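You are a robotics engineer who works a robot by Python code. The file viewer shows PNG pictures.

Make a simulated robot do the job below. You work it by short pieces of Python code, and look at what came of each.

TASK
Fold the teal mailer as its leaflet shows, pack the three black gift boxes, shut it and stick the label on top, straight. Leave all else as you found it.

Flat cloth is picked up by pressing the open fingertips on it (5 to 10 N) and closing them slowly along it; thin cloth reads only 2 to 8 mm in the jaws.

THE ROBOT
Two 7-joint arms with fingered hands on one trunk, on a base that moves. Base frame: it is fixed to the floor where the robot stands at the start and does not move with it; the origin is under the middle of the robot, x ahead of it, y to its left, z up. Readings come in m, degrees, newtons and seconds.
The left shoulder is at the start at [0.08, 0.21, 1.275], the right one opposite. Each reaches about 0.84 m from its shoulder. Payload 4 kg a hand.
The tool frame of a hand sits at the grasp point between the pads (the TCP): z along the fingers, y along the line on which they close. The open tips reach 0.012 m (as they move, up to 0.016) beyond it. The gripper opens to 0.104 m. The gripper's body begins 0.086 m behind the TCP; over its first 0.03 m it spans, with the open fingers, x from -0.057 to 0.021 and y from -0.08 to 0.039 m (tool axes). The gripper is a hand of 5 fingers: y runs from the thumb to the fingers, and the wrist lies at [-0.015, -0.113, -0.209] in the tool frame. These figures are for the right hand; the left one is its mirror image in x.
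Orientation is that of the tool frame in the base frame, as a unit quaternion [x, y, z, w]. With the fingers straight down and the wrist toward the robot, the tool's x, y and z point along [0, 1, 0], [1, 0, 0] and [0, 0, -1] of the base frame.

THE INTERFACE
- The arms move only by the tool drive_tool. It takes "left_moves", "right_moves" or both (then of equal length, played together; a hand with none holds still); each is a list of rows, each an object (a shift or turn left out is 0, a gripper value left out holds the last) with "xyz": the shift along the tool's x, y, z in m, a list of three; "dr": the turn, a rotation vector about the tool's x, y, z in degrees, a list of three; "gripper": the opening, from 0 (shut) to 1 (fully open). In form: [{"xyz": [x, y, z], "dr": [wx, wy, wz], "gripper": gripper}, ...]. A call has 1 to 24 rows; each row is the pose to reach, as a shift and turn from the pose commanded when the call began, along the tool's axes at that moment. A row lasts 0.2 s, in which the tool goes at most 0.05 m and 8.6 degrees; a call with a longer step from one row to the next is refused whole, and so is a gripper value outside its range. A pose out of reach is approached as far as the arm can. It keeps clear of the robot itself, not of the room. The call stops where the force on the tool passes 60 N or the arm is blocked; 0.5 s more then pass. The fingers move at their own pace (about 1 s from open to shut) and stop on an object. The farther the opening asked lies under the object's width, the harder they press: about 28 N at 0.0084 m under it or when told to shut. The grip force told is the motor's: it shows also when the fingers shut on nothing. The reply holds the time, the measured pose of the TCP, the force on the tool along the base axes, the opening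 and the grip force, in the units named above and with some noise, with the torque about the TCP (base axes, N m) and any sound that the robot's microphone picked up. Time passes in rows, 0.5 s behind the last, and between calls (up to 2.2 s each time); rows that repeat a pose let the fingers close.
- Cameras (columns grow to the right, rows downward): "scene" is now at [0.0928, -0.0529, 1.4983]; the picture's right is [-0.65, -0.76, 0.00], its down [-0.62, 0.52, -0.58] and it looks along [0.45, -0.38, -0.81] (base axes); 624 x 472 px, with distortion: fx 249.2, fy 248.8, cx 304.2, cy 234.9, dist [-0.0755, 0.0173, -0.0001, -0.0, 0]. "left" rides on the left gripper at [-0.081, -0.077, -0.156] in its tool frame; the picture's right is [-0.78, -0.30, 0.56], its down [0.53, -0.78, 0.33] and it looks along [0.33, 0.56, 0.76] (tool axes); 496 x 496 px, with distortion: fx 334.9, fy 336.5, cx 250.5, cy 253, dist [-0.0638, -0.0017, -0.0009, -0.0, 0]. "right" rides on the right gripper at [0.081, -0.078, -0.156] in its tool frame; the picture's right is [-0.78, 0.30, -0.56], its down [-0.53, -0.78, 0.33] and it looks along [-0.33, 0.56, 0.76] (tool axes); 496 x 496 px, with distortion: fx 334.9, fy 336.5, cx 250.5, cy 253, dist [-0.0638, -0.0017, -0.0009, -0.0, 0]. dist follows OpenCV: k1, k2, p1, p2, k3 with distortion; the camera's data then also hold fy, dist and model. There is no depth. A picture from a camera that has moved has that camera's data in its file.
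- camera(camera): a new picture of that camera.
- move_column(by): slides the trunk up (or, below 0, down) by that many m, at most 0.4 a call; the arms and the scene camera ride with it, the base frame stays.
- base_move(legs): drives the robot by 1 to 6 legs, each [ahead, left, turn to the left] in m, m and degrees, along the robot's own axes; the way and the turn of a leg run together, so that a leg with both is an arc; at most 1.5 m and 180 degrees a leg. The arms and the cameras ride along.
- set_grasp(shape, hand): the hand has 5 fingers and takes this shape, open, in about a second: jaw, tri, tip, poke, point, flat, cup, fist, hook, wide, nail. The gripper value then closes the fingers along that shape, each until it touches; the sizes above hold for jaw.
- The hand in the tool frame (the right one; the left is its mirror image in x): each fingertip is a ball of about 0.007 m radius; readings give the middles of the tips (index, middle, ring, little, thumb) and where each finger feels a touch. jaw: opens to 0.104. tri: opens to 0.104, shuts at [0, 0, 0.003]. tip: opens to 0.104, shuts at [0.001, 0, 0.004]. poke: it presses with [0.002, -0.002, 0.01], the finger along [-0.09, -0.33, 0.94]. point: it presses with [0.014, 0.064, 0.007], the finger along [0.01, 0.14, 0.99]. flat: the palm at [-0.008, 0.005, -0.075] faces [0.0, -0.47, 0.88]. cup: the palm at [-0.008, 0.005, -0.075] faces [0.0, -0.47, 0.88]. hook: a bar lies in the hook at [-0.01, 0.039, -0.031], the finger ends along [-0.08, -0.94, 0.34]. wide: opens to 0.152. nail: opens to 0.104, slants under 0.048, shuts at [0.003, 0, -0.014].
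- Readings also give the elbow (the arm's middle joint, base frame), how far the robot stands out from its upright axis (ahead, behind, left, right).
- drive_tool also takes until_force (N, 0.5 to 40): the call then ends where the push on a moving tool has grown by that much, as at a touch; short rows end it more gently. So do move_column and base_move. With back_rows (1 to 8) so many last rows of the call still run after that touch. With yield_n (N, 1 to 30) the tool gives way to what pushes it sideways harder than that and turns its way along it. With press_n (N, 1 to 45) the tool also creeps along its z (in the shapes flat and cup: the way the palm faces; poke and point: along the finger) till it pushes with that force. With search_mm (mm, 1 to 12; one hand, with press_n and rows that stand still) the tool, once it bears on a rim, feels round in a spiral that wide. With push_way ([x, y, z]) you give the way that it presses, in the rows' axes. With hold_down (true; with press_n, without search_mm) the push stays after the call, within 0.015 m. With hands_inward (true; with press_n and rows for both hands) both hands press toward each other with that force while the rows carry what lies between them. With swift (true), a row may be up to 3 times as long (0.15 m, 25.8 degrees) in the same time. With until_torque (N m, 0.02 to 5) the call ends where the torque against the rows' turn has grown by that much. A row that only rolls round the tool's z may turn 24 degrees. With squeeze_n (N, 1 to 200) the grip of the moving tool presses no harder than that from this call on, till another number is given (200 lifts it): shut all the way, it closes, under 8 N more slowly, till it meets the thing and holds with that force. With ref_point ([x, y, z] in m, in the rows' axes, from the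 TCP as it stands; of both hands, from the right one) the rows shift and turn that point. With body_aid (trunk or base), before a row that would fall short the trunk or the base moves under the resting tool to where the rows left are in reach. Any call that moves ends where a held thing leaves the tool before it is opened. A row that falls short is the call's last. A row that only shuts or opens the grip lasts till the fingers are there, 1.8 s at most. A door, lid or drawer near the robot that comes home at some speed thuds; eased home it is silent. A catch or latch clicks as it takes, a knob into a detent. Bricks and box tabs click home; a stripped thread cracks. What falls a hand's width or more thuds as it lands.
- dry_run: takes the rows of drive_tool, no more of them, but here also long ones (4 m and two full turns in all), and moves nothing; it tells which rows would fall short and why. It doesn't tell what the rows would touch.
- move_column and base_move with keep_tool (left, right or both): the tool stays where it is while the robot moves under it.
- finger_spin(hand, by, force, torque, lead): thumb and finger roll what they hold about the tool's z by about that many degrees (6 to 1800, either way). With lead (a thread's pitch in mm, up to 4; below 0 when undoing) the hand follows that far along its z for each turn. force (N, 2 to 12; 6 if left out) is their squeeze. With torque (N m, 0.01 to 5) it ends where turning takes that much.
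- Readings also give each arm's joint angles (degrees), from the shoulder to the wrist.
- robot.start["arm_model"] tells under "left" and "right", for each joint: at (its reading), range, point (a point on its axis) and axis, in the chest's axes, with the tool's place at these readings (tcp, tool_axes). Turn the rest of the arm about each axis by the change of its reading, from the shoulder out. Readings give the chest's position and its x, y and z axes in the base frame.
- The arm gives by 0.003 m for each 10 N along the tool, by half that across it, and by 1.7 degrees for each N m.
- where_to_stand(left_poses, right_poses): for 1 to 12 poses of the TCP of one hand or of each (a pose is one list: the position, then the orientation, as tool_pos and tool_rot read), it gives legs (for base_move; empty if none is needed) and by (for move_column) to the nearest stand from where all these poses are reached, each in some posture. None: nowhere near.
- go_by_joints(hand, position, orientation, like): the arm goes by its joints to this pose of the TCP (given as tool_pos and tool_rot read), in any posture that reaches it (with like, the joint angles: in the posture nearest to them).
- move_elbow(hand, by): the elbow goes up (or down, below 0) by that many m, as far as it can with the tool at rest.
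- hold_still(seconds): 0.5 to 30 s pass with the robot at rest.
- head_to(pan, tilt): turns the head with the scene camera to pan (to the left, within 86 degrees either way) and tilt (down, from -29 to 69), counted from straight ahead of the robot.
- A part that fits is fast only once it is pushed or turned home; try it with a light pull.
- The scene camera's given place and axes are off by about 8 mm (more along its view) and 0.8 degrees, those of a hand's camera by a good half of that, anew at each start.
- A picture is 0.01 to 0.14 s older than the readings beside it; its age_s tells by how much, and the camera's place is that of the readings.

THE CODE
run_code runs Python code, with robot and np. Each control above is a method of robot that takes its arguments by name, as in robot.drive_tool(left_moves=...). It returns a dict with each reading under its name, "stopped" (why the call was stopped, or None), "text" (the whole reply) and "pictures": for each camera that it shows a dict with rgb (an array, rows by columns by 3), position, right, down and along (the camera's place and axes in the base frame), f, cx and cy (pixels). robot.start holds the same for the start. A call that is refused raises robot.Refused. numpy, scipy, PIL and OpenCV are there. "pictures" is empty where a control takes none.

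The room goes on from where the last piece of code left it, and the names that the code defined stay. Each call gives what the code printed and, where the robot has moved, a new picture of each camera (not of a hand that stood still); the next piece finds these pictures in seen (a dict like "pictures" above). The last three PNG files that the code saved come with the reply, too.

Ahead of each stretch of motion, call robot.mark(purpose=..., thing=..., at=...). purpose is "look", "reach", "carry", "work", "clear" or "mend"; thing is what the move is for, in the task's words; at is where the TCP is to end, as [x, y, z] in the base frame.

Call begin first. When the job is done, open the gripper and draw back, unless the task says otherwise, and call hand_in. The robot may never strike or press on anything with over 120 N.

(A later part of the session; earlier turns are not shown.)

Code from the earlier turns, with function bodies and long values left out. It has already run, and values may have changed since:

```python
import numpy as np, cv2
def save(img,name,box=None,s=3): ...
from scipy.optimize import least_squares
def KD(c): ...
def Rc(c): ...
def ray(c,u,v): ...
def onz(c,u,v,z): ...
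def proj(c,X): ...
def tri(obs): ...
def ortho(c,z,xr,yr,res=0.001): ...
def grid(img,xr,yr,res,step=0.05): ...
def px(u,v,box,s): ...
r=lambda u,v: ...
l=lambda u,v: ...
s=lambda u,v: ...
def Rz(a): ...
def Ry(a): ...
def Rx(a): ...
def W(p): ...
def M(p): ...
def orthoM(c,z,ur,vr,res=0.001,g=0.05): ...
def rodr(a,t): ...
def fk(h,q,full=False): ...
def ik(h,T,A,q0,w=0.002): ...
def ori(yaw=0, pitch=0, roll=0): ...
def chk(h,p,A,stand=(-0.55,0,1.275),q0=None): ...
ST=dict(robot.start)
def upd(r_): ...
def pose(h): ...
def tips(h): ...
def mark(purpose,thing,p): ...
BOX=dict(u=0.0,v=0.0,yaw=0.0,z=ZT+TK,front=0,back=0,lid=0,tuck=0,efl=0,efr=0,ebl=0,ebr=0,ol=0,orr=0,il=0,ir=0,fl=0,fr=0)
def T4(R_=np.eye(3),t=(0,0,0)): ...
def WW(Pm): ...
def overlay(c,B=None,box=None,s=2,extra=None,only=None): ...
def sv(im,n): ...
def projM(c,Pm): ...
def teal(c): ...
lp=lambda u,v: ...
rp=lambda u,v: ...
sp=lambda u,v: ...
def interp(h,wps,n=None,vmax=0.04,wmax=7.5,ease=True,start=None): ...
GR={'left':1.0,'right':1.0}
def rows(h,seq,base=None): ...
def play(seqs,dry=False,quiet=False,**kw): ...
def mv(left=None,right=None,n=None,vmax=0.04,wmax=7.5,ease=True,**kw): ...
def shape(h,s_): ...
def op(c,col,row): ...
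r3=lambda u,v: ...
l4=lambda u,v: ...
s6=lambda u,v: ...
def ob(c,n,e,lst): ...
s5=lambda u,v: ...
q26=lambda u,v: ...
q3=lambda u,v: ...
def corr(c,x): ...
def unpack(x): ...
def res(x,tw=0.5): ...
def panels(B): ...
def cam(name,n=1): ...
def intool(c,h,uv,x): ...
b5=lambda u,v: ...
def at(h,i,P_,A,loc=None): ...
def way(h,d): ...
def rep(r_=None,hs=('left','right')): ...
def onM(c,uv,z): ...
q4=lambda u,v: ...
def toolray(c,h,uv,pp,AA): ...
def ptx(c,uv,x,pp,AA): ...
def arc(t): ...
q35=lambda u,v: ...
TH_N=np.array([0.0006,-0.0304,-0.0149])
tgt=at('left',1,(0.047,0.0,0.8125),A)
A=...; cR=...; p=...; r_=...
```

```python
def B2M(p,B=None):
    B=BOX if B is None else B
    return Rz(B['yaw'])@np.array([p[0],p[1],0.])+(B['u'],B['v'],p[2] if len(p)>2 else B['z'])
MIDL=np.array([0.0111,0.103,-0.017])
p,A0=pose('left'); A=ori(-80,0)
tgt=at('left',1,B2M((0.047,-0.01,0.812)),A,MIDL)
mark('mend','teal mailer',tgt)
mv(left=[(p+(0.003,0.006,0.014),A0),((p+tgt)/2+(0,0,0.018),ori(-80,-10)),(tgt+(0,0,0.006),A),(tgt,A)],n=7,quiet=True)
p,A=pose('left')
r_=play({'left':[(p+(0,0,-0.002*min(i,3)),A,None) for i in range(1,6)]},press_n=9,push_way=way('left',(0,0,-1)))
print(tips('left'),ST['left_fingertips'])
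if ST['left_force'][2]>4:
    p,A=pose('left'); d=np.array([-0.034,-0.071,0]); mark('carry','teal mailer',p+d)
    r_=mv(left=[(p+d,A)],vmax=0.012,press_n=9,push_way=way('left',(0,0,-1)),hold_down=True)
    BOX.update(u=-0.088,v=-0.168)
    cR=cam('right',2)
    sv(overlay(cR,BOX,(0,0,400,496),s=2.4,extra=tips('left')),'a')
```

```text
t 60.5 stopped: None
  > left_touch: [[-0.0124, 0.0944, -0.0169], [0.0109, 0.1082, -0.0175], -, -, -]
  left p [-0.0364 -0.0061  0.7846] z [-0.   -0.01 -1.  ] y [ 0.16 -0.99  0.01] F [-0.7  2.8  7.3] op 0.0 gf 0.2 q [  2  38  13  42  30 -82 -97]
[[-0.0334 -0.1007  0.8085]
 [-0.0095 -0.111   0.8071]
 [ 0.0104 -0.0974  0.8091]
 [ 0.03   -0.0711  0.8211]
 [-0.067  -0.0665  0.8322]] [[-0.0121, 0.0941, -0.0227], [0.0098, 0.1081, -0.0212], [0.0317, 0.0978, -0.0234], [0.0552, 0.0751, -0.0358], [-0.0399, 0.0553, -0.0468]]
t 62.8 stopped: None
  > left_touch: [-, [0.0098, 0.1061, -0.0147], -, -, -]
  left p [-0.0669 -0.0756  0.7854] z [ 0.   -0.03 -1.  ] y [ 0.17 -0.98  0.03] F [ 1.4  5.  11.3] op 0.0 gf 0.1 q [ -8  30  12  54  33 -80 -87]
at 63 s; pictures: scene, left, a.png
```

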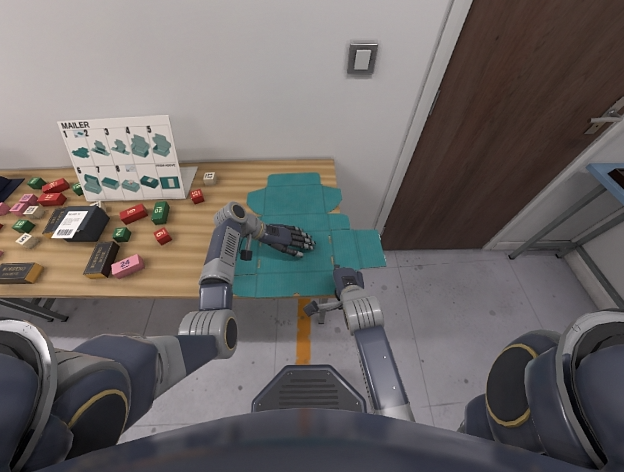

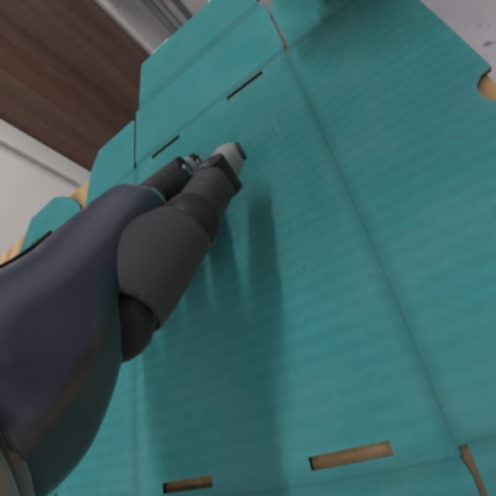

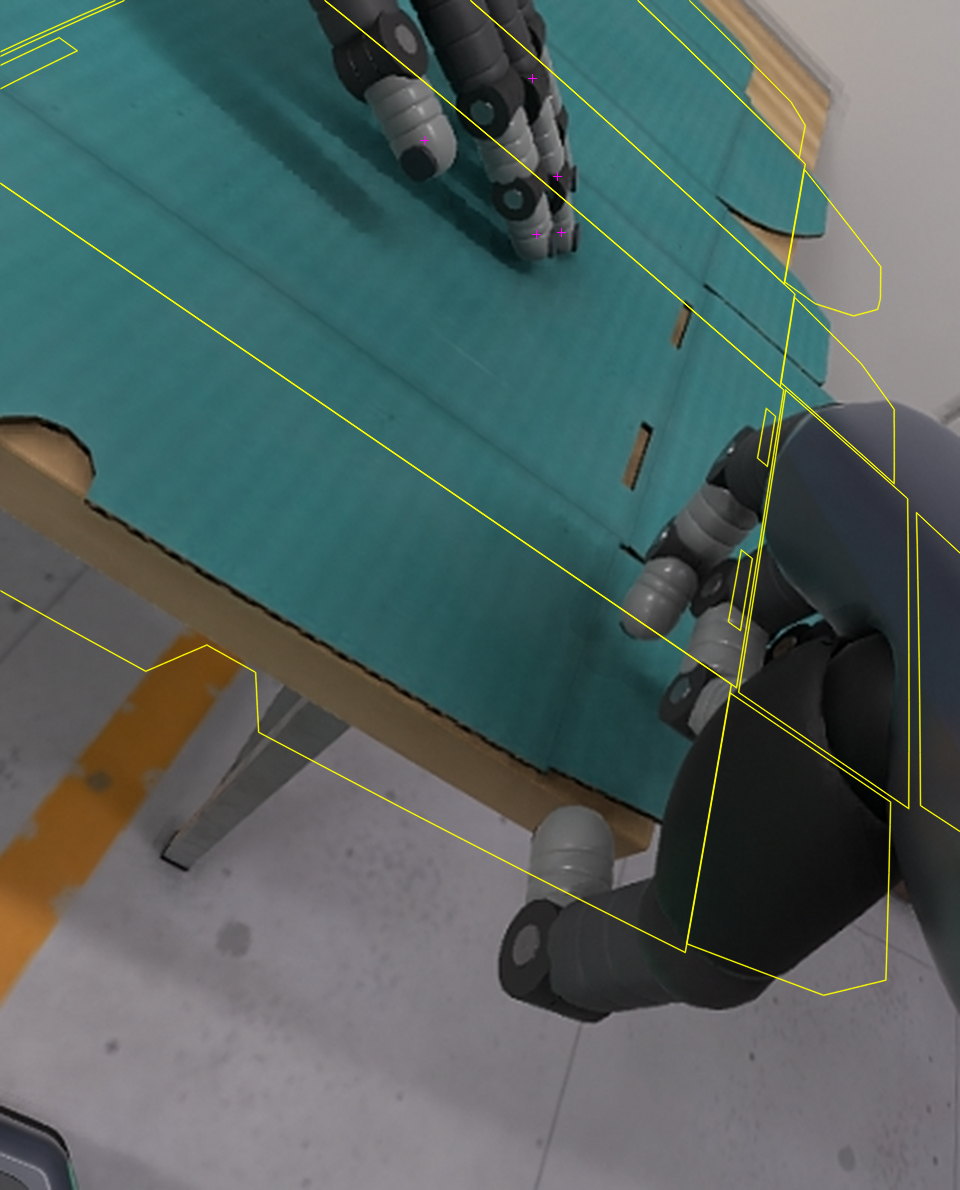

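```python
def fitpose(obs,B=None,keys=('u','v','yaw'),pr=True):
    """obs: (cam, uv, panel, vertex index or 'c')"""
    B=dict(BOX if B is None else B)
    def f(x):
        Bx=dict(B,**dict(zip(keys,x))); Pn=panels(Bx); e=[]
        for c,uv,n,i in obs:
            X=Pn[n].mean(0) if i=='c' else Pn[n][i]
            e+=list(projM(c,X)[0]-uv)
        return np.array(e)
    s_=least_squares(f,[B[k] for k in keys],x_scale=[0.001 if k in('u','v','z') else 1 for k in keys],loss='soft_l1')
    if pr: print(dict(zip(keys,np.round(s_.x,4))),'res',np.round(s_.fun,1))
    return dict(B,**dict(zip(keys,s_.x)))
cL=cam('left',2)
q=lambda u,v:px(u,v,(0,0),2.4)
BOX=fitpose([(cR,q(681,325),'slot1','c'),(cR,q(637,456),'slot3','c'),(cR,q(87,499),'front',6),(cR,q(549,770),'front',7),(cL,(350,455.5),'slot2','c'),(cL,(188,484.5),'slot0','c'),(cL,(245,85),'slot3','c')])
Pn=panels(BOX); print(Pn['ir'],Pn['orr'],Pn['front'][[2,7]],Pn['fr'])
A=ori(0,65); PIN=np.array([0.002,0,-0.012])
G=B2M((-0.058,-0.245,0.8015)); print(G)
tg=G-A@PIN; p,A0=pose('right')
Rw=[(p+(-0.005,-0.06,0.012),ori(0,25),0.42),(tg+(-0.05,0,0.002),A,0.38),(tg,A,0.38)]
mv(right=Rw,dry=True)
```

```text
{'u': np.float64(-0.0659), 'v': np.float64(-0.1199), 'yaw': np.float64(1.755)} res [ 1.8  0.6  1.9 -0.3  1.5  1.1 -1.7  1.2 -0.3  2.9  0.   1.2 -0.8 -1.5]
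[[-0.1327 -0.3293  0.8025]
 [ 0.0136 -0.3248  0.8025]
 [ 0.0139 -0.4011  0.8025]
 [-0.1283 -0.4055  0.8025]] [[-0.1394 -0.2449  0.8025]
 [ 0.0152 -0.2402  0.8025]
 [ 0.0176 -0.3185  0.8025]
 [-0.137  -0.3233  0.8025]] [[-0.2241 -0.0051  0.8025]
 [-0.2168 -0.2442  0.8025]] [[ 0.0942 -0.2275  0.8025]
 [ 0.101  -0.2479  0.8025]
 [ 0.1245 -0.274   0.8025]
 [ 0.156  -0.2916  0.8025]
 [ 0.1715 -0.2932  0.8025]
 [ 0.2097 -0.292   0.8025]
 [ 0.2344 -0.2232  0.8025]]
[-0.1163 -0.3666  0.8015]
DRY 12 every row is in reach
right fingertips at the last pose, as now bent (base frame): [[0.369, -0.712, 0.829], [0.324, -0.709, 0.813], [0.311, -0.722, 0.814], [0.302, -0.731, 0.816], [0.345, -0.704, 0.777]]
at 63 s; pictures: scene
```

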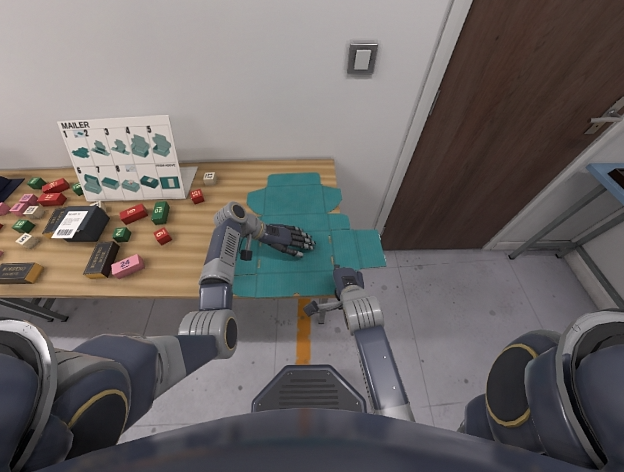

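```python
mark('reach','teal mailer side wall',tg)
Rw=[(p+(-0.005,-0.095,0.010),ori(0,28),0.42),(tg+(-0.04,0,0.0),A,0.42)]
mv(right=Rw)
print(tips('right'))
cR=cam('right',2)
sv(overlay(cR,BOX,(0,100,400,496),s=2.6,extra=tips('right')),'a')
```

```text
t 65.3 stopped: None
  right p [-0.1452 -0.3693  0.7972] z [ 0.91  0.01 -0.42] y [ 0.42 -0.    0.91] F [-0.4 -0.4 -0.1] op 0.0431 gf 0.1 q [ -7 -15   8  57   0  60   3]
[[-0.1456 -0.3678  0.83  ]
 [-0.189  -0.3793  0.8134]
 [-0.1979 -0.3947  0.8137]
 [-0.2048 -0.4061  0.815 ]
 [-0.1711 -0.3687  0.7768]]
at 65 s; pictures: scene, right, a.png
```

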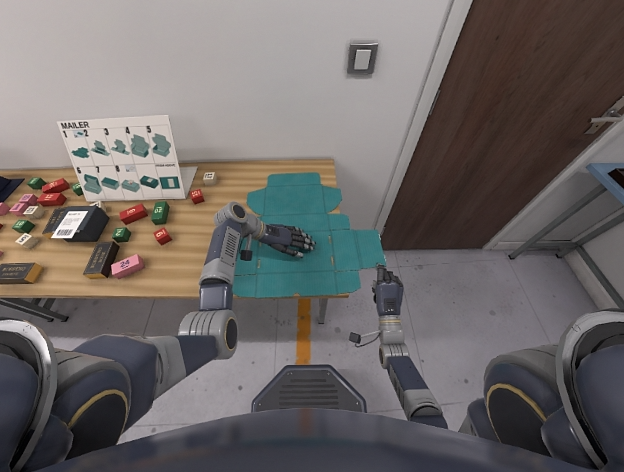

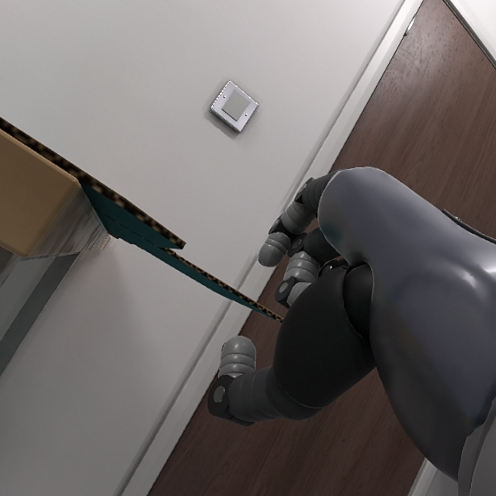

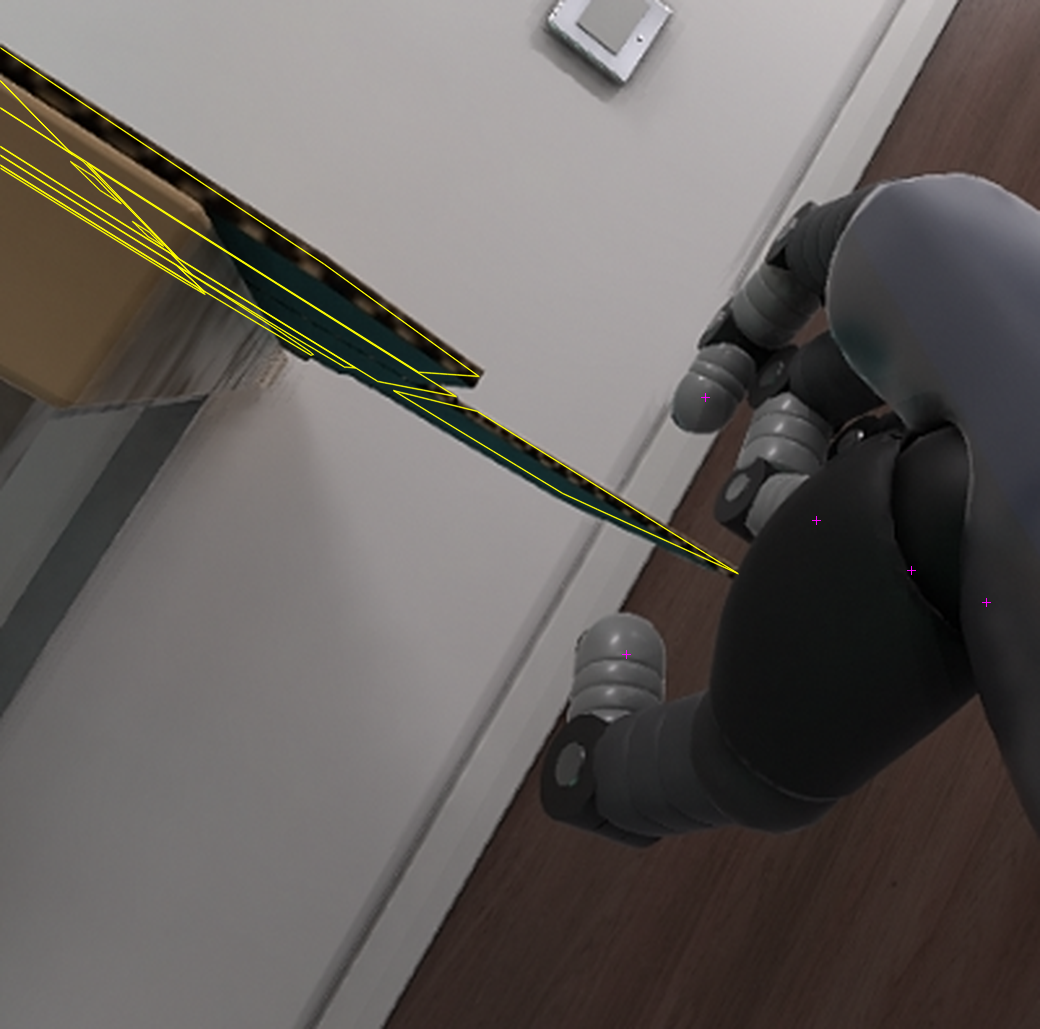

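```python
BF=dict(BOX,u=-0.160,v=-0.168)
def wallpt(th,r,off,v,B):
    """point at radius r along the front wall at angle th, off outside of its inner face"""
    t=np.radians(th); return B2M((-0.0765-r*np.cos(t)-off*np.sin(t),v,0.8025+r*np.sin(t)-off*np.cos(t)),B)
for yaw,pit in ((15,35),(30,30)):
    A=ori(yaw,pit)
    seq=[(wallpt(t,0.069,0.012,-0.07,BF)-A@TH_N,A,0.42) for t in (-3,30,60,90,125)]
    AL=ori(-80,0); pl=at('left',1,B2M((0.047,0.0,0.81),BF),AL,MIDL)
    r_=robot.dry_run(right_moves=rows('right',seq),left_moves=rows('left',[(pl,AL,None)]*5)); print(r_['text'])
    for s_ in seq: print(chk('right',s_[0],A,M(ST['chest position']),ST['right_joint angles']))
```

```text
every row is in reach
left fingertips at the last pose, as now bent (base frame): [[0.393, -0.506, 0.81], [0.414, -0.517, 0.804], [0.437, -0.512, 0.809], [0.462, -0.492, 0.822], [0.37, -0.463, 0.834]]
right fingertips at the last pose, as now bent (base frame): [[0.36, -0.561, 0.898], [0.314, -0.57, 0.907], [0.306, -0.585, 0.912], [0.301, -0.596, 0.917], [0.312, -0.56, 0.866]]
(array([ -2., -41., -12.,  93.,  -3.,  18.,  -6.]), np.float64(0.0), np.float64(0.0), array([-0.72, -0.38,  1.06]))
(array([ -2., -44., -13., 103.,  -4.,  13.,  -5.]), np.float64(0.0), np.float64(0.0), array([-0.73, -0.38,  1.07]))
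(array([ -2., -43., -13., 108.,  -5.,   5.,  -4.]), np.float64(0.0), np.float64(0.0), array([-0.72, -0.38,  1.07]))
(array([ -2., -37., -13., 110.,  -6.,  -2.,  -2.]), np.float64(0.0), np.float64(0.0), array([-0.7 , -0.38,  1.05]))
(array([ -3., -28., -12., 105.,  -6.,  -6.,   0.]), np.float64(0.0), np.float64(0.0), array([-0.66, -0.38,  1.02]))
every row is in reach
left fingertips at the last pose, as now bent (base frame): [[0.393, -0.506, 0.81], [0.414, -0.517, 0.804], [0.437, -0.512, 0.809], [0.462, -0.492, 0.822], [0.37, -0.463, 0.834]]
right fingertips at the last pose, as now bent (base frame): [[0.361, -0.547, 0.894], [0.32, -0.568, 0.906], [0.317, -0.585, 0.912], [0.315, -0.596, 0.917], [0.312, -0.559, 0.866]]
(array([-33., -38.,   3.,  97.,  -3.,   8.,   5.]), np.float64(0.0), np.float64(0.0), array([-0.67, -0.47,  1.05]))
(array([-34., -41.,   4., 106.,  -1.,   2.,   4.]), np.float64(0.0), np.float64(0.0), array([-0.68, -0.48,  1.06]))
(array([-38., -39.,   8., 111.,   3.,  -5.,   2.]), np.float64(0.0), np.float64(0.0), array([-0.67, -0.49,  1.06]))
(array([-44., -34.,  15., 112.,  10., -12.,  -1.]), np.float64(0.0), np.float64(0.0), array([-0.64, -0.49,  1.04]))
(array([-53., -28.,  26., 107.,  18., -15.,  -7.]), np.float64(0.0), np.float64(0.0), array([-0.6 , -0.48,  1.02]))
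at 65 s; pictures: scene
```

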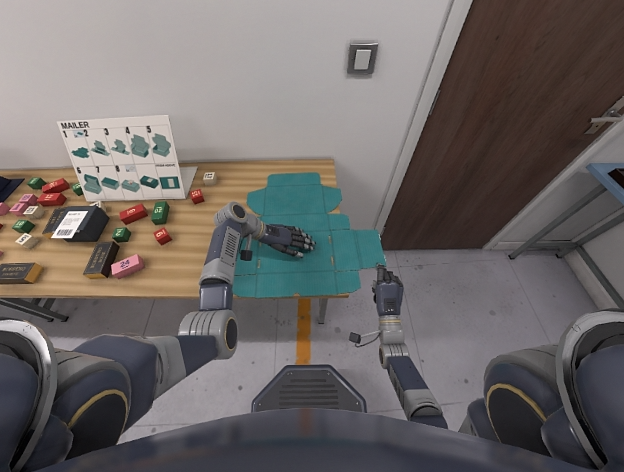

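```python
A=ori(0,70); tg=G-A@PIN
mv(right=[(tg,A)],n=4,quiet=True)
p,_=pose('right')
r_=upd(robot.drive_tool(right_moves=[{'gripper':0.0}],squeeze_n=22)); GR['right']=0.0; rep(r_,('right',)); print(tips('right')[[0,4]])
mark('carry','teal mailer',tg+(-0.094,-0.048,0))
p,A=pose('right'); pl,AL=pose('left'); d=np.array([-0.045,-0.022,0])
r_=mv(left=[(pl+(0,0,0.014),AL),(pl+(-0.02,0.006,0.016),AL)],right=[(p+(0,0,0.0005),A),(p+d*0.02+(0,0,0.0005),A)],n=3,ease=False,quiet=True)
p2,_=pose('right')
r_=mv(right=[(p+d,A)],vmax=0.015)
cS=cam('scene',2); cL=cam('left',2)
sv(orthoM(cS,0.801,(-0.35,0.3),(-0.5,0.2),0.001),'a'); sv(overlay(cL,dict(BOX,u=BOX['u']-0.045,v=BOX['v']-0.022),s=2),'b')
```

```text
t 69.3 stopped: None
  > right_touch: [[0.0074, -0.0022, -0.0094], -, -, -, [0.002, -0.0087, -0.0169]]
  right p [-0.1078 -0.3687  0.7994] z [ 0.94 -0.   -0.34] y [ 0.34 -0.    0.94] F [-4.4 -0.6  4.3] op 0.0005 gf 22.3 q [-7 -6 10 46 -3 67  3]
[[-0.1213 -0.3637  0.806 ]
 [-0.1267 -0.3662  0.792 ]]
t 72.6 stopped: None
  > right_touch: [[0.0052, -0.003, -0.0085], -, -, -, [0.0014, -0.0092, -0.0155]]
  right p [-0.1523 -0.3892  0.7998] z [ 0.94 -0.   -0.34] y [ 0.34 -0.    0.94] F [ 0.4 -0.1  1.1] op 0.0 gf 21.9 q [ -6 -12  13  50  -6  70   7]
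at 73 s; pictures: scene, right, left, a.png, b.png
```

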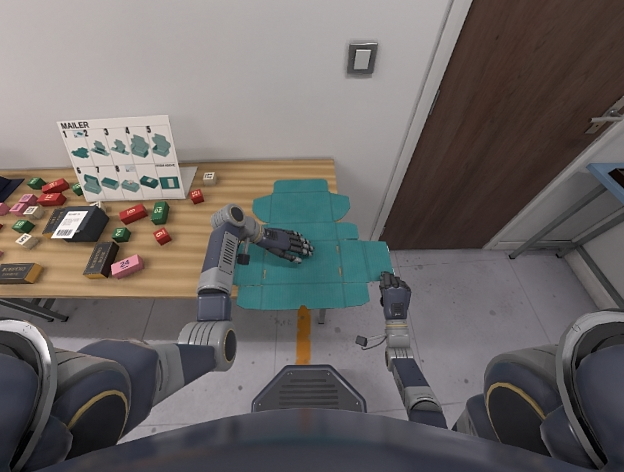

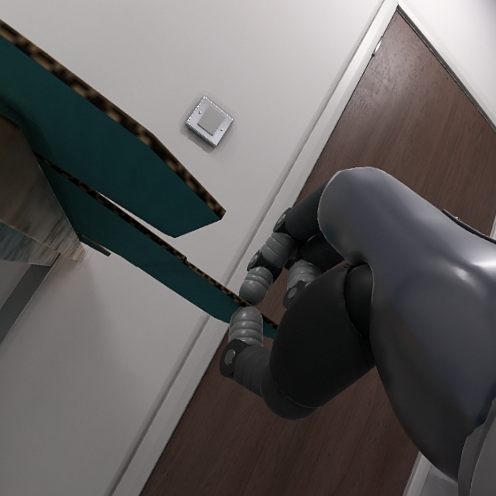

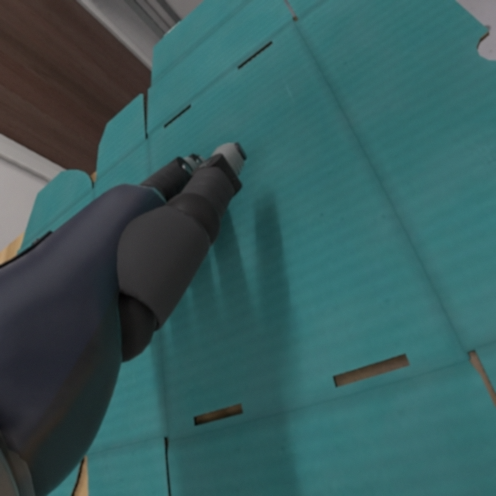

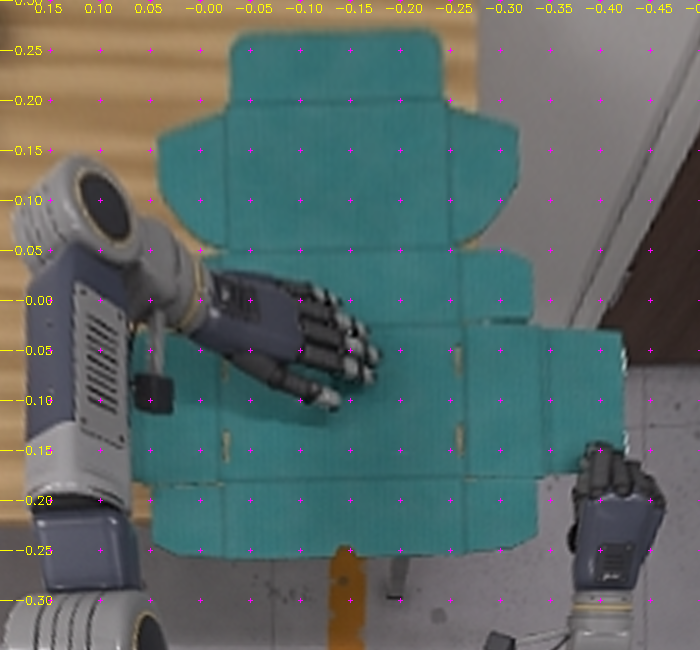

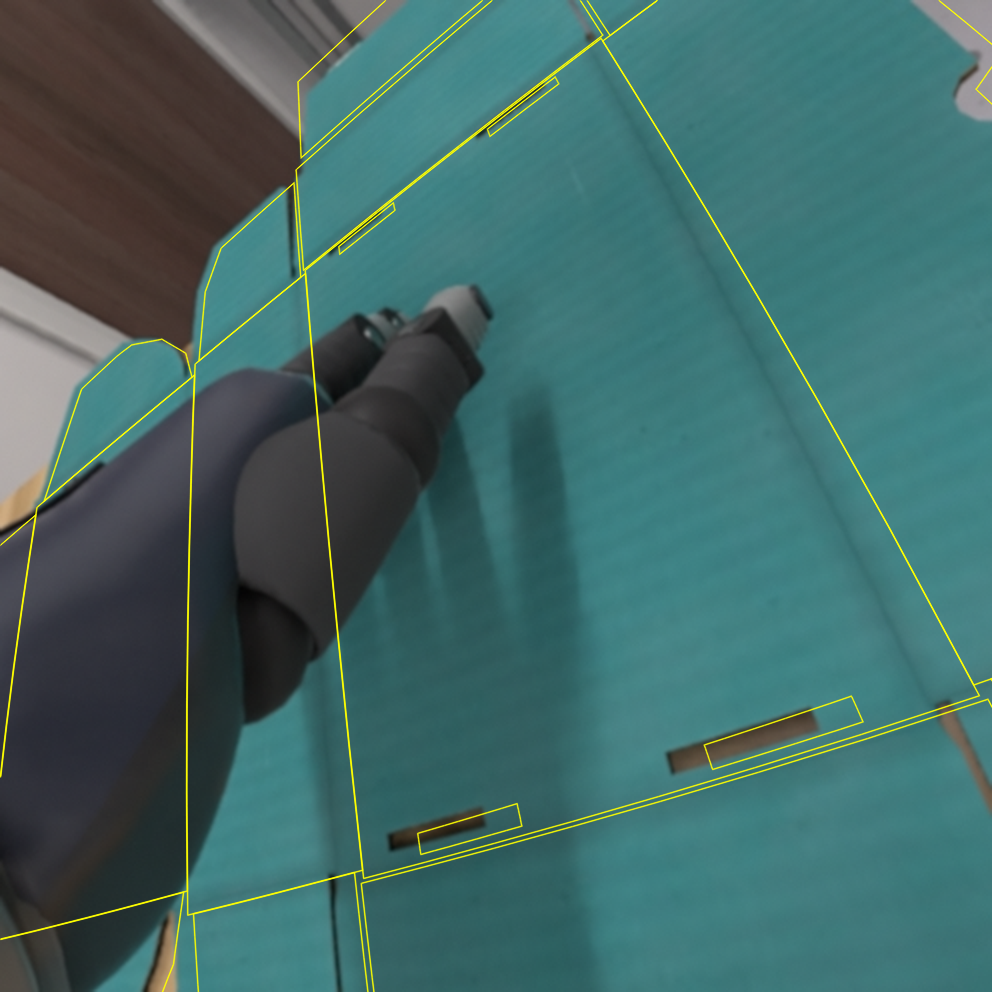

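```python
p,A=pose('right'); d=np.array([-0.056,-0.027,0])
BOX.update(u=-0.160,v=-0.168,yaw=0.8)
AL=ori(-80,0); pl=at('left',1,B2M((0.047,0.005,0.815)),AL,MIDL)
r_=mv(left=[(pl,AL)],right=[(p+d,A)],vmax=0.015)
pl,AL=pose('left'); mark('work','teal mailer',pl+(0,0,-0.008))
r_=play({'left':[(pl+(0,0,-0.002*min(i,4)),AL,None) for i in range(1,6)]},press_n=7,push_way=way('left',(0,0,-1)),hold_down=True)
cS=cam('scene',2); cL=cam('left',2)
sv(orthoM(cS,0.801,(-0.4,0.3),(-0.5,0.2),0.001),'a'); sv(overlay(cL,BOX,s=2),'b')
```

```text
t 74.3 stopped: None
  > right_touch: [[0.0042, -0.0034, -0.0088], -, -, -, [0.0019, -0.0083, -0.0162]]
  left p [-0.1411 -0.0628  0.7976] z [ 0.01 -0.   -1.  ] y [ 0.18 -0.98  0.  ] F [-0.3  0.3  0. ] op 0.0 gf 0.1 q [-10  15  12  76  34 -85 -83]
  right p [-0.2078 -0.4177  0.7987] z [ 0.94 -0.   -0.34] y [ 0.34 -0.    0.94] F [0.3 0.4 0.4] op 0.0 gf 21.6 q [ -7 -20  18  52  -8  75  11]
t 75.8 stopped: None
  > left_touch: [[-0.012, 0.0972, -0.0187], [0.0098, 0.1099, -0.0178], [0.0323, 0.0965, -0.0185], -, -]
  left p [-0.1403 -0.0621  0.7835] z [ 0.01 -0.01 -1.  ] y [ 0.18 -0.98  0.02] F [-0.5  0.5  3. ] op 0.0 gf 0.1 q [ -9  15  12  74  35 -83 -85]
at 76 s; pictures: scene, right, left, a.png, b.png
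```

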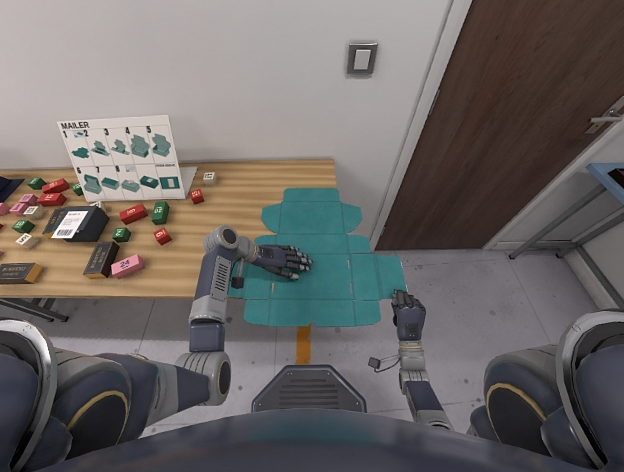

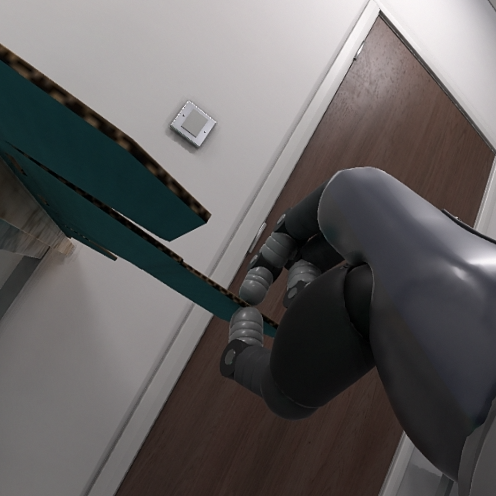

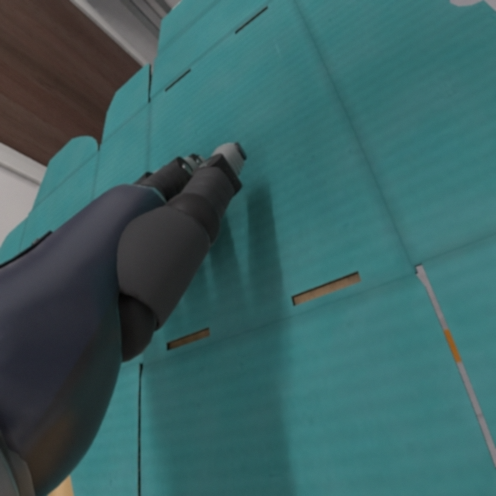

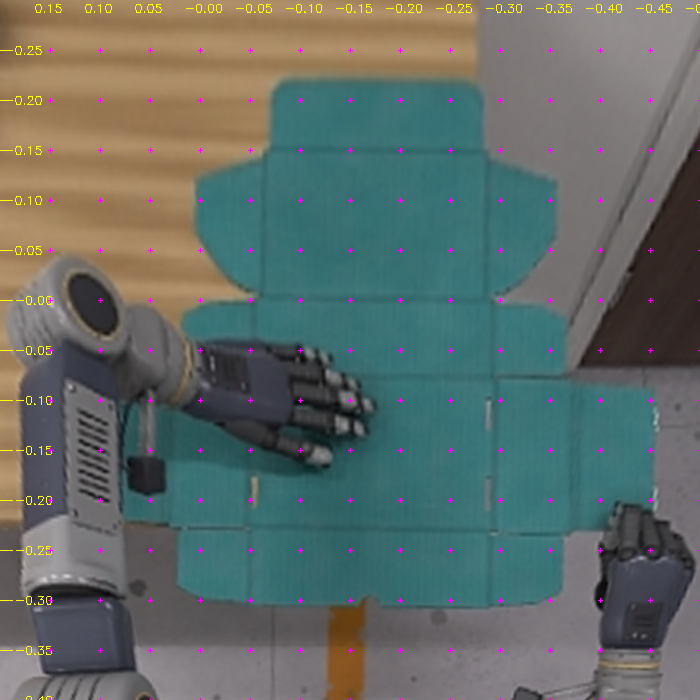

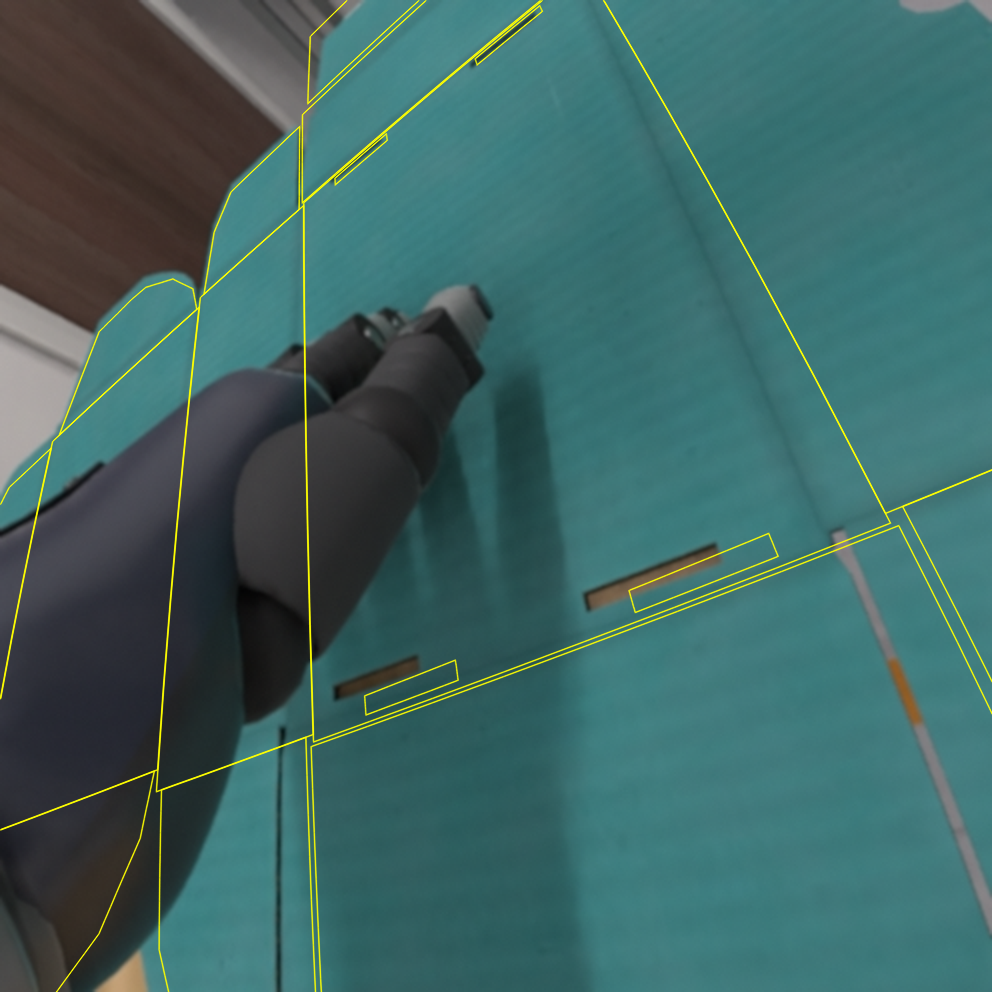

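```python
p,A=pose('right'); pv=tips('left')[1]*(1,1,0); Rr_=Rz(2.6)
p2=Rr_@(p-pv)+pv; mark('carry','teal mailer',p2)
mv(right=[(p2,Rr_@A)],n=3,ease=False,quiet=True)
BOX.update(u=-0.153,v=-0.173,yaw=2.0)
A1=ori(12,38); T1=wallpt(-7,0.064,0.012,-0.072,BOX)-A1@TH_N
mark('reach','teal mailer front wall',T1)
r_=upd(robot.drive_tool(right_moves=[{'gripper':0.42}])); GR['right']=0.42
p,A=pose('right')
print(T1,wallpt(-7,0.064,0.012,-0.072,BOX))
Rw=[(p+(-0.07,-0.003,0),ori(3,66),0.42),(np.array([-0.325,-0.385,0.797]),ori(6,55)),(np.array([-0.315,-0.29,0.792]),ori(10,44)),(T1+(-0.012,0,0),A1)]
mv(right=Rw,dry=True)
seq=interp('right',Rw)
for s_ in seq: print(np.round(s_[0]+s_[1]@TH_N,3),np.round(s_[0]+s_[1]@np.array([0,0.0284,-0.0134]),3),np.round(s_[0]+s_[1]@np.array([-0.009,-0.0035,-0.047]),3),np.round(s_[0]+s_[1]@np.array([0.081,-0.078,-0.156]),3))
cL=cam('left',2); sv(overlay(cL,BOX,s=2),'b')
```

```text
[-0.2564 -0.2435  0.7898] [-0.289  -0.2498  0.7828]
DRY 10 every row is in reach
right fingertips at the last pose, as now bent (base frame): [[0.264, -0.546, 0.819], [0.218, -0.552, 0.825], [0.208, -0.568, 0.83], [0.203, -0.578, 0.834], [0.218, -0.541, 0.784]]
[-0.243 -0.425  0.775] [-0.221 -0.424  0.829] [-0.263 -0.435  0.811] [-0.395 -0.351  0.781]
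[-0.277 -0.426  0.776] [-0.253 -0.426  0.829] [-0.296 -0.437  0.813] [-0.43  -0.353  0.787]
[-0.311 -0.424  0.777] [-0.283 -0.422  0.829] [-0.327 -0.434  0.816] [-0.463 -0.353  0.797]
[-0.345 -0.403  0.779] [-0.313 -0.401  0.829] [-0.358 -0.414  0.819] [-0.497 -0.336  0.813]
[-0.355 -0.378  0.781] [-0.319 -0.374  0.827] [-0.363 -0.388  0.822] [-0.505 -0.314  0.827]
[-0.353 -0.344  0.781] [-0.314 -0.339  0.825] [-0.359 -0.355  0.823] [-0.501 -0.284  0.836]
[-0.349 -0.309  0.781] [-0.308 -0.303  0.822] [-0.352 -0.319  0.823] [-0.495 -0.252  0.845]
[-0.34  -0.282  0.782] [-0.297 -0.274  0.82 ] [-0.34  -0.291  0.824] [-0.483 -0.226  0.854]
[-0.315 -0.259  0.782] [-0.269 -0.25   0.819] [-0.313 -0.268  0.824] [-0.455 -0.205  0.861]
[-0.301 -0.25   0.783] [-0.255 -0.241  0.818] [-0.298 -0.259  0.825] [-0.439 -0.197  0.865]
at 79 s; pictures: scene, right, b.png
```

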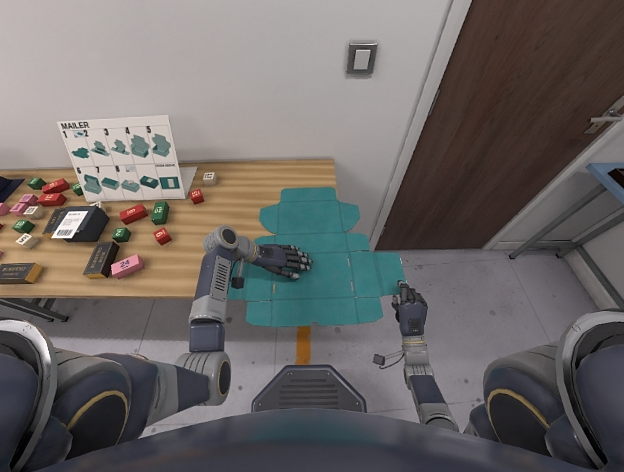

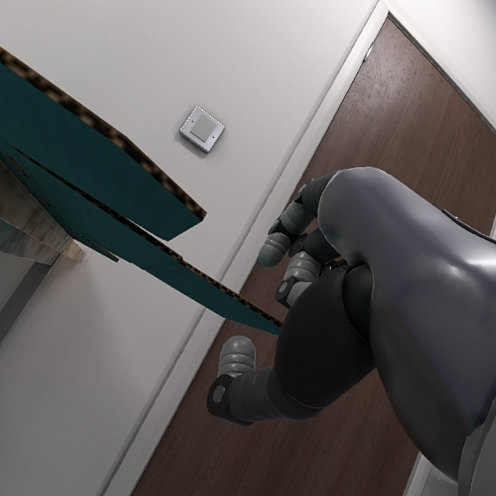

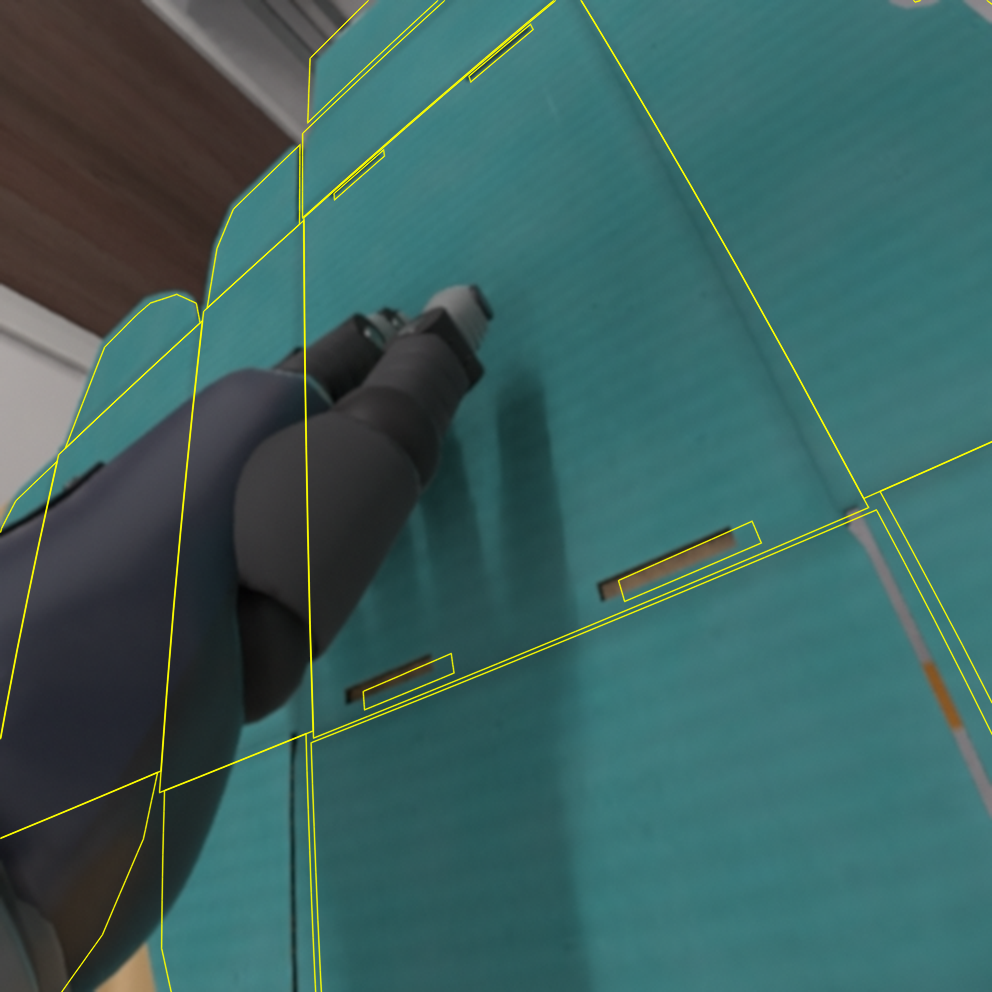

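```python
BOX.update(u=-0.1505,v=-0.174,yaw=1.6)
T1=wallpt(-7,0.064,0.012,-0.072,BOX)-A1@TH_N
Rw[-1]=(T1,A1)
mv(right=Rw,quiet=True)
def fw(t,r=0.064): return wallpt(t,r,0.0105,-0.072,BOX)-A1@TH_N
mark('work','teal mailer front wall',fw(100))
r_=play({'right':[(fw(t),A1,None) for t in (-2,6,16,28,40,52,64,76,87,95,100,100,100)]})
rep(None,('left',))
cR=cam('right',2); cL=cam('left',2)
sv(overlay(cR,dict(BOX,front=100),s=2,only=['front','floor','efl','efr']),'a'); sv(overlay(cL,dict(BOX,front=100),s=2,only=['front','floor','efl','efr']),'b')
```

```text
t 84.2 stopped: None
  > right_touch: [-, -, -, -, [0.0007, -0.024, -0.016]]
  right p [-0.1963 -0.2425  0.8721] z [ 0.6   0.13 -0.79] y [0.77 0.17 0.61] F [-9.6 -3.  -1.8] op 0.0434 gf 0.0 q [  3 -35 -15 106 -15   3   7]
  left p [-0.1328 -0.0621  0.8   ] z [ 0.02 -0.04 -1.  ] y [ 0.23 -0.97  0.04] F [11.1  1.6  9.7] op 0.0961 gf 0.1 q [ -9  15  12  76  36 -84 -82]
at 84 s; pictures: scene, right, left, a.png, b.png
```

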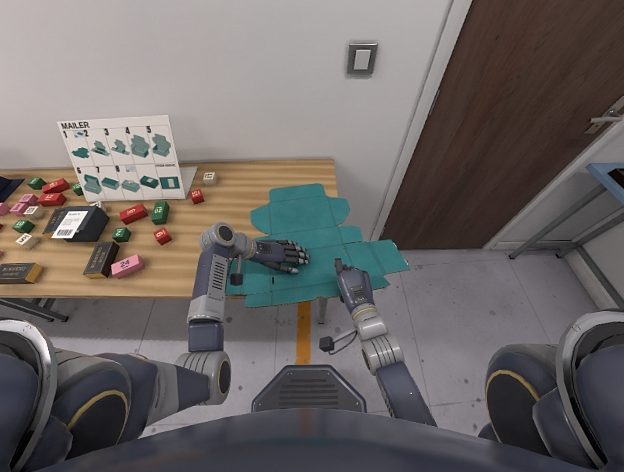

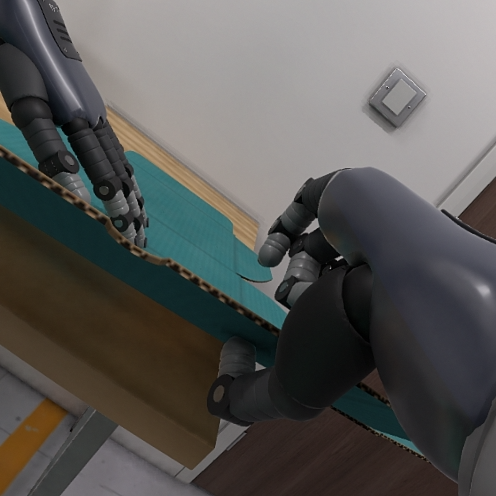

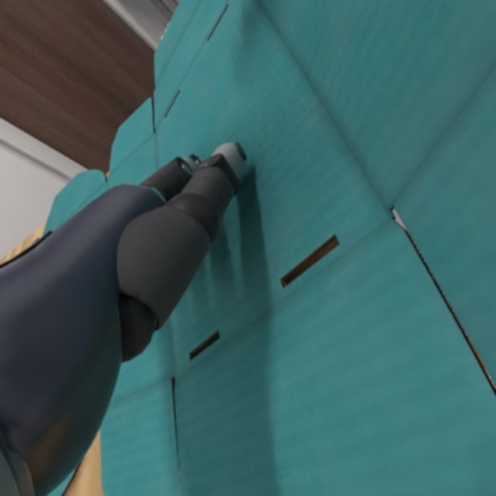

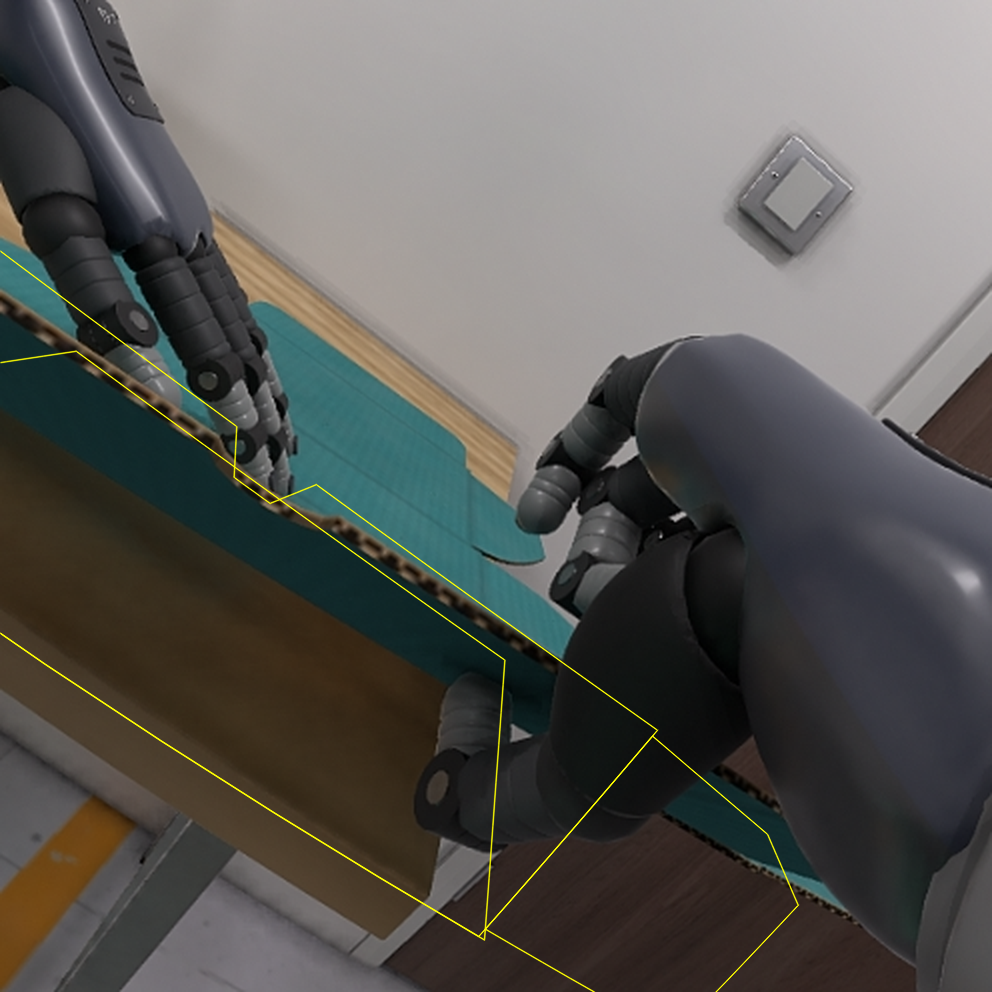

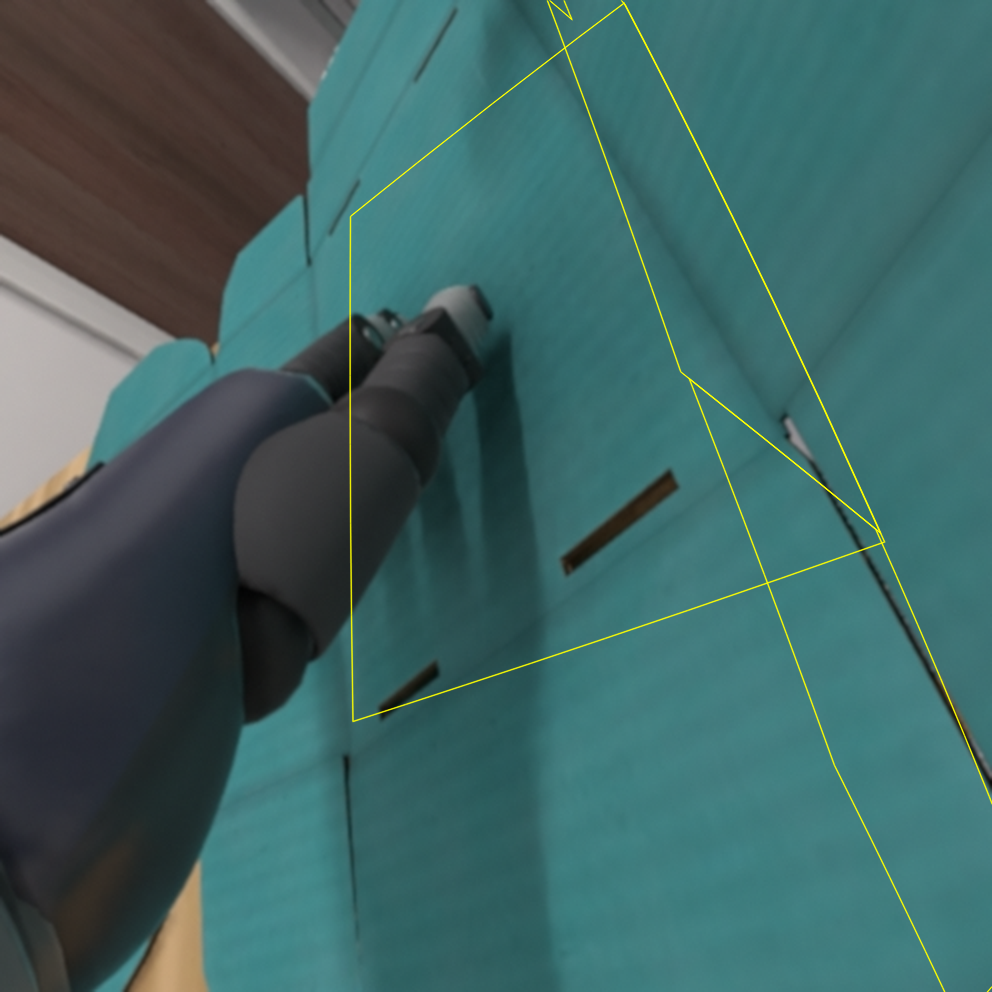

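```python
cS=cam('scene',3)
save(cS['rgb'],'a.png',(210,170,430,330),6)
print(tips('left'),tips('right')[4],ST['left_touch'],ST['right_ft_torque'])
h2=lambda u,v:px(u,v,(0,0),2)
B1=fitpose([(cL,h2(619,523),'slot2','c'),(cL,h2(408,690),'slot0','c'),(cL,h2(436,45),'slot3','c'),(cL,h2(344,207),'slot1','c'),(cL,h2(783,415),'floor',3),(cL,h2(346,757),'floor',2),(cR,h2(222,445),'front',3),(cR,h2(335,518),'front',6)],dict(BOX,pitch=15,roll=0,front=10,z=0.82,yaw=8),keys=('u','v','z','yaw','pitch','roll','front'))
sv(overlay(cS,dict(B1,back=B1['pitch']),(210,170,430,330),s=6),'b')
```

```text
[[-0.1224 -0.1575  0.8269]
 [-0.1007 -0.1586  0.8214]
 [-0.0796 -0.1496  0.8286]
 [-0.0628 -0.1213  0.8396]
 [-0.1601 -0.1233  0.8485]] [-0.2286 -0.2485  0.8659] [[-0.0132, 0.0954, -0.0206], [0.0078, 0.103, -0.0118], None, None, None] [0.02, -0.07, 0.04]
{'u': np.float64(-0.1348), 'v': np.float64(-0.1699), 'z': np.float64(0.8283), 'yaw': np.float64(8.5043), 'pitch': np.float64(17.5401), 'roll': np.float64(0.8868), 'front': np.float64(20.9643)} res [-1.2  0.  -0.6  1.4 -0.1 -0.9  0.6 -0.6  0.9  1.1  0.6  0.2 -0.1 -0.5
  6.8  5.7]
at 84 s; pictures: a.png, b.png
```

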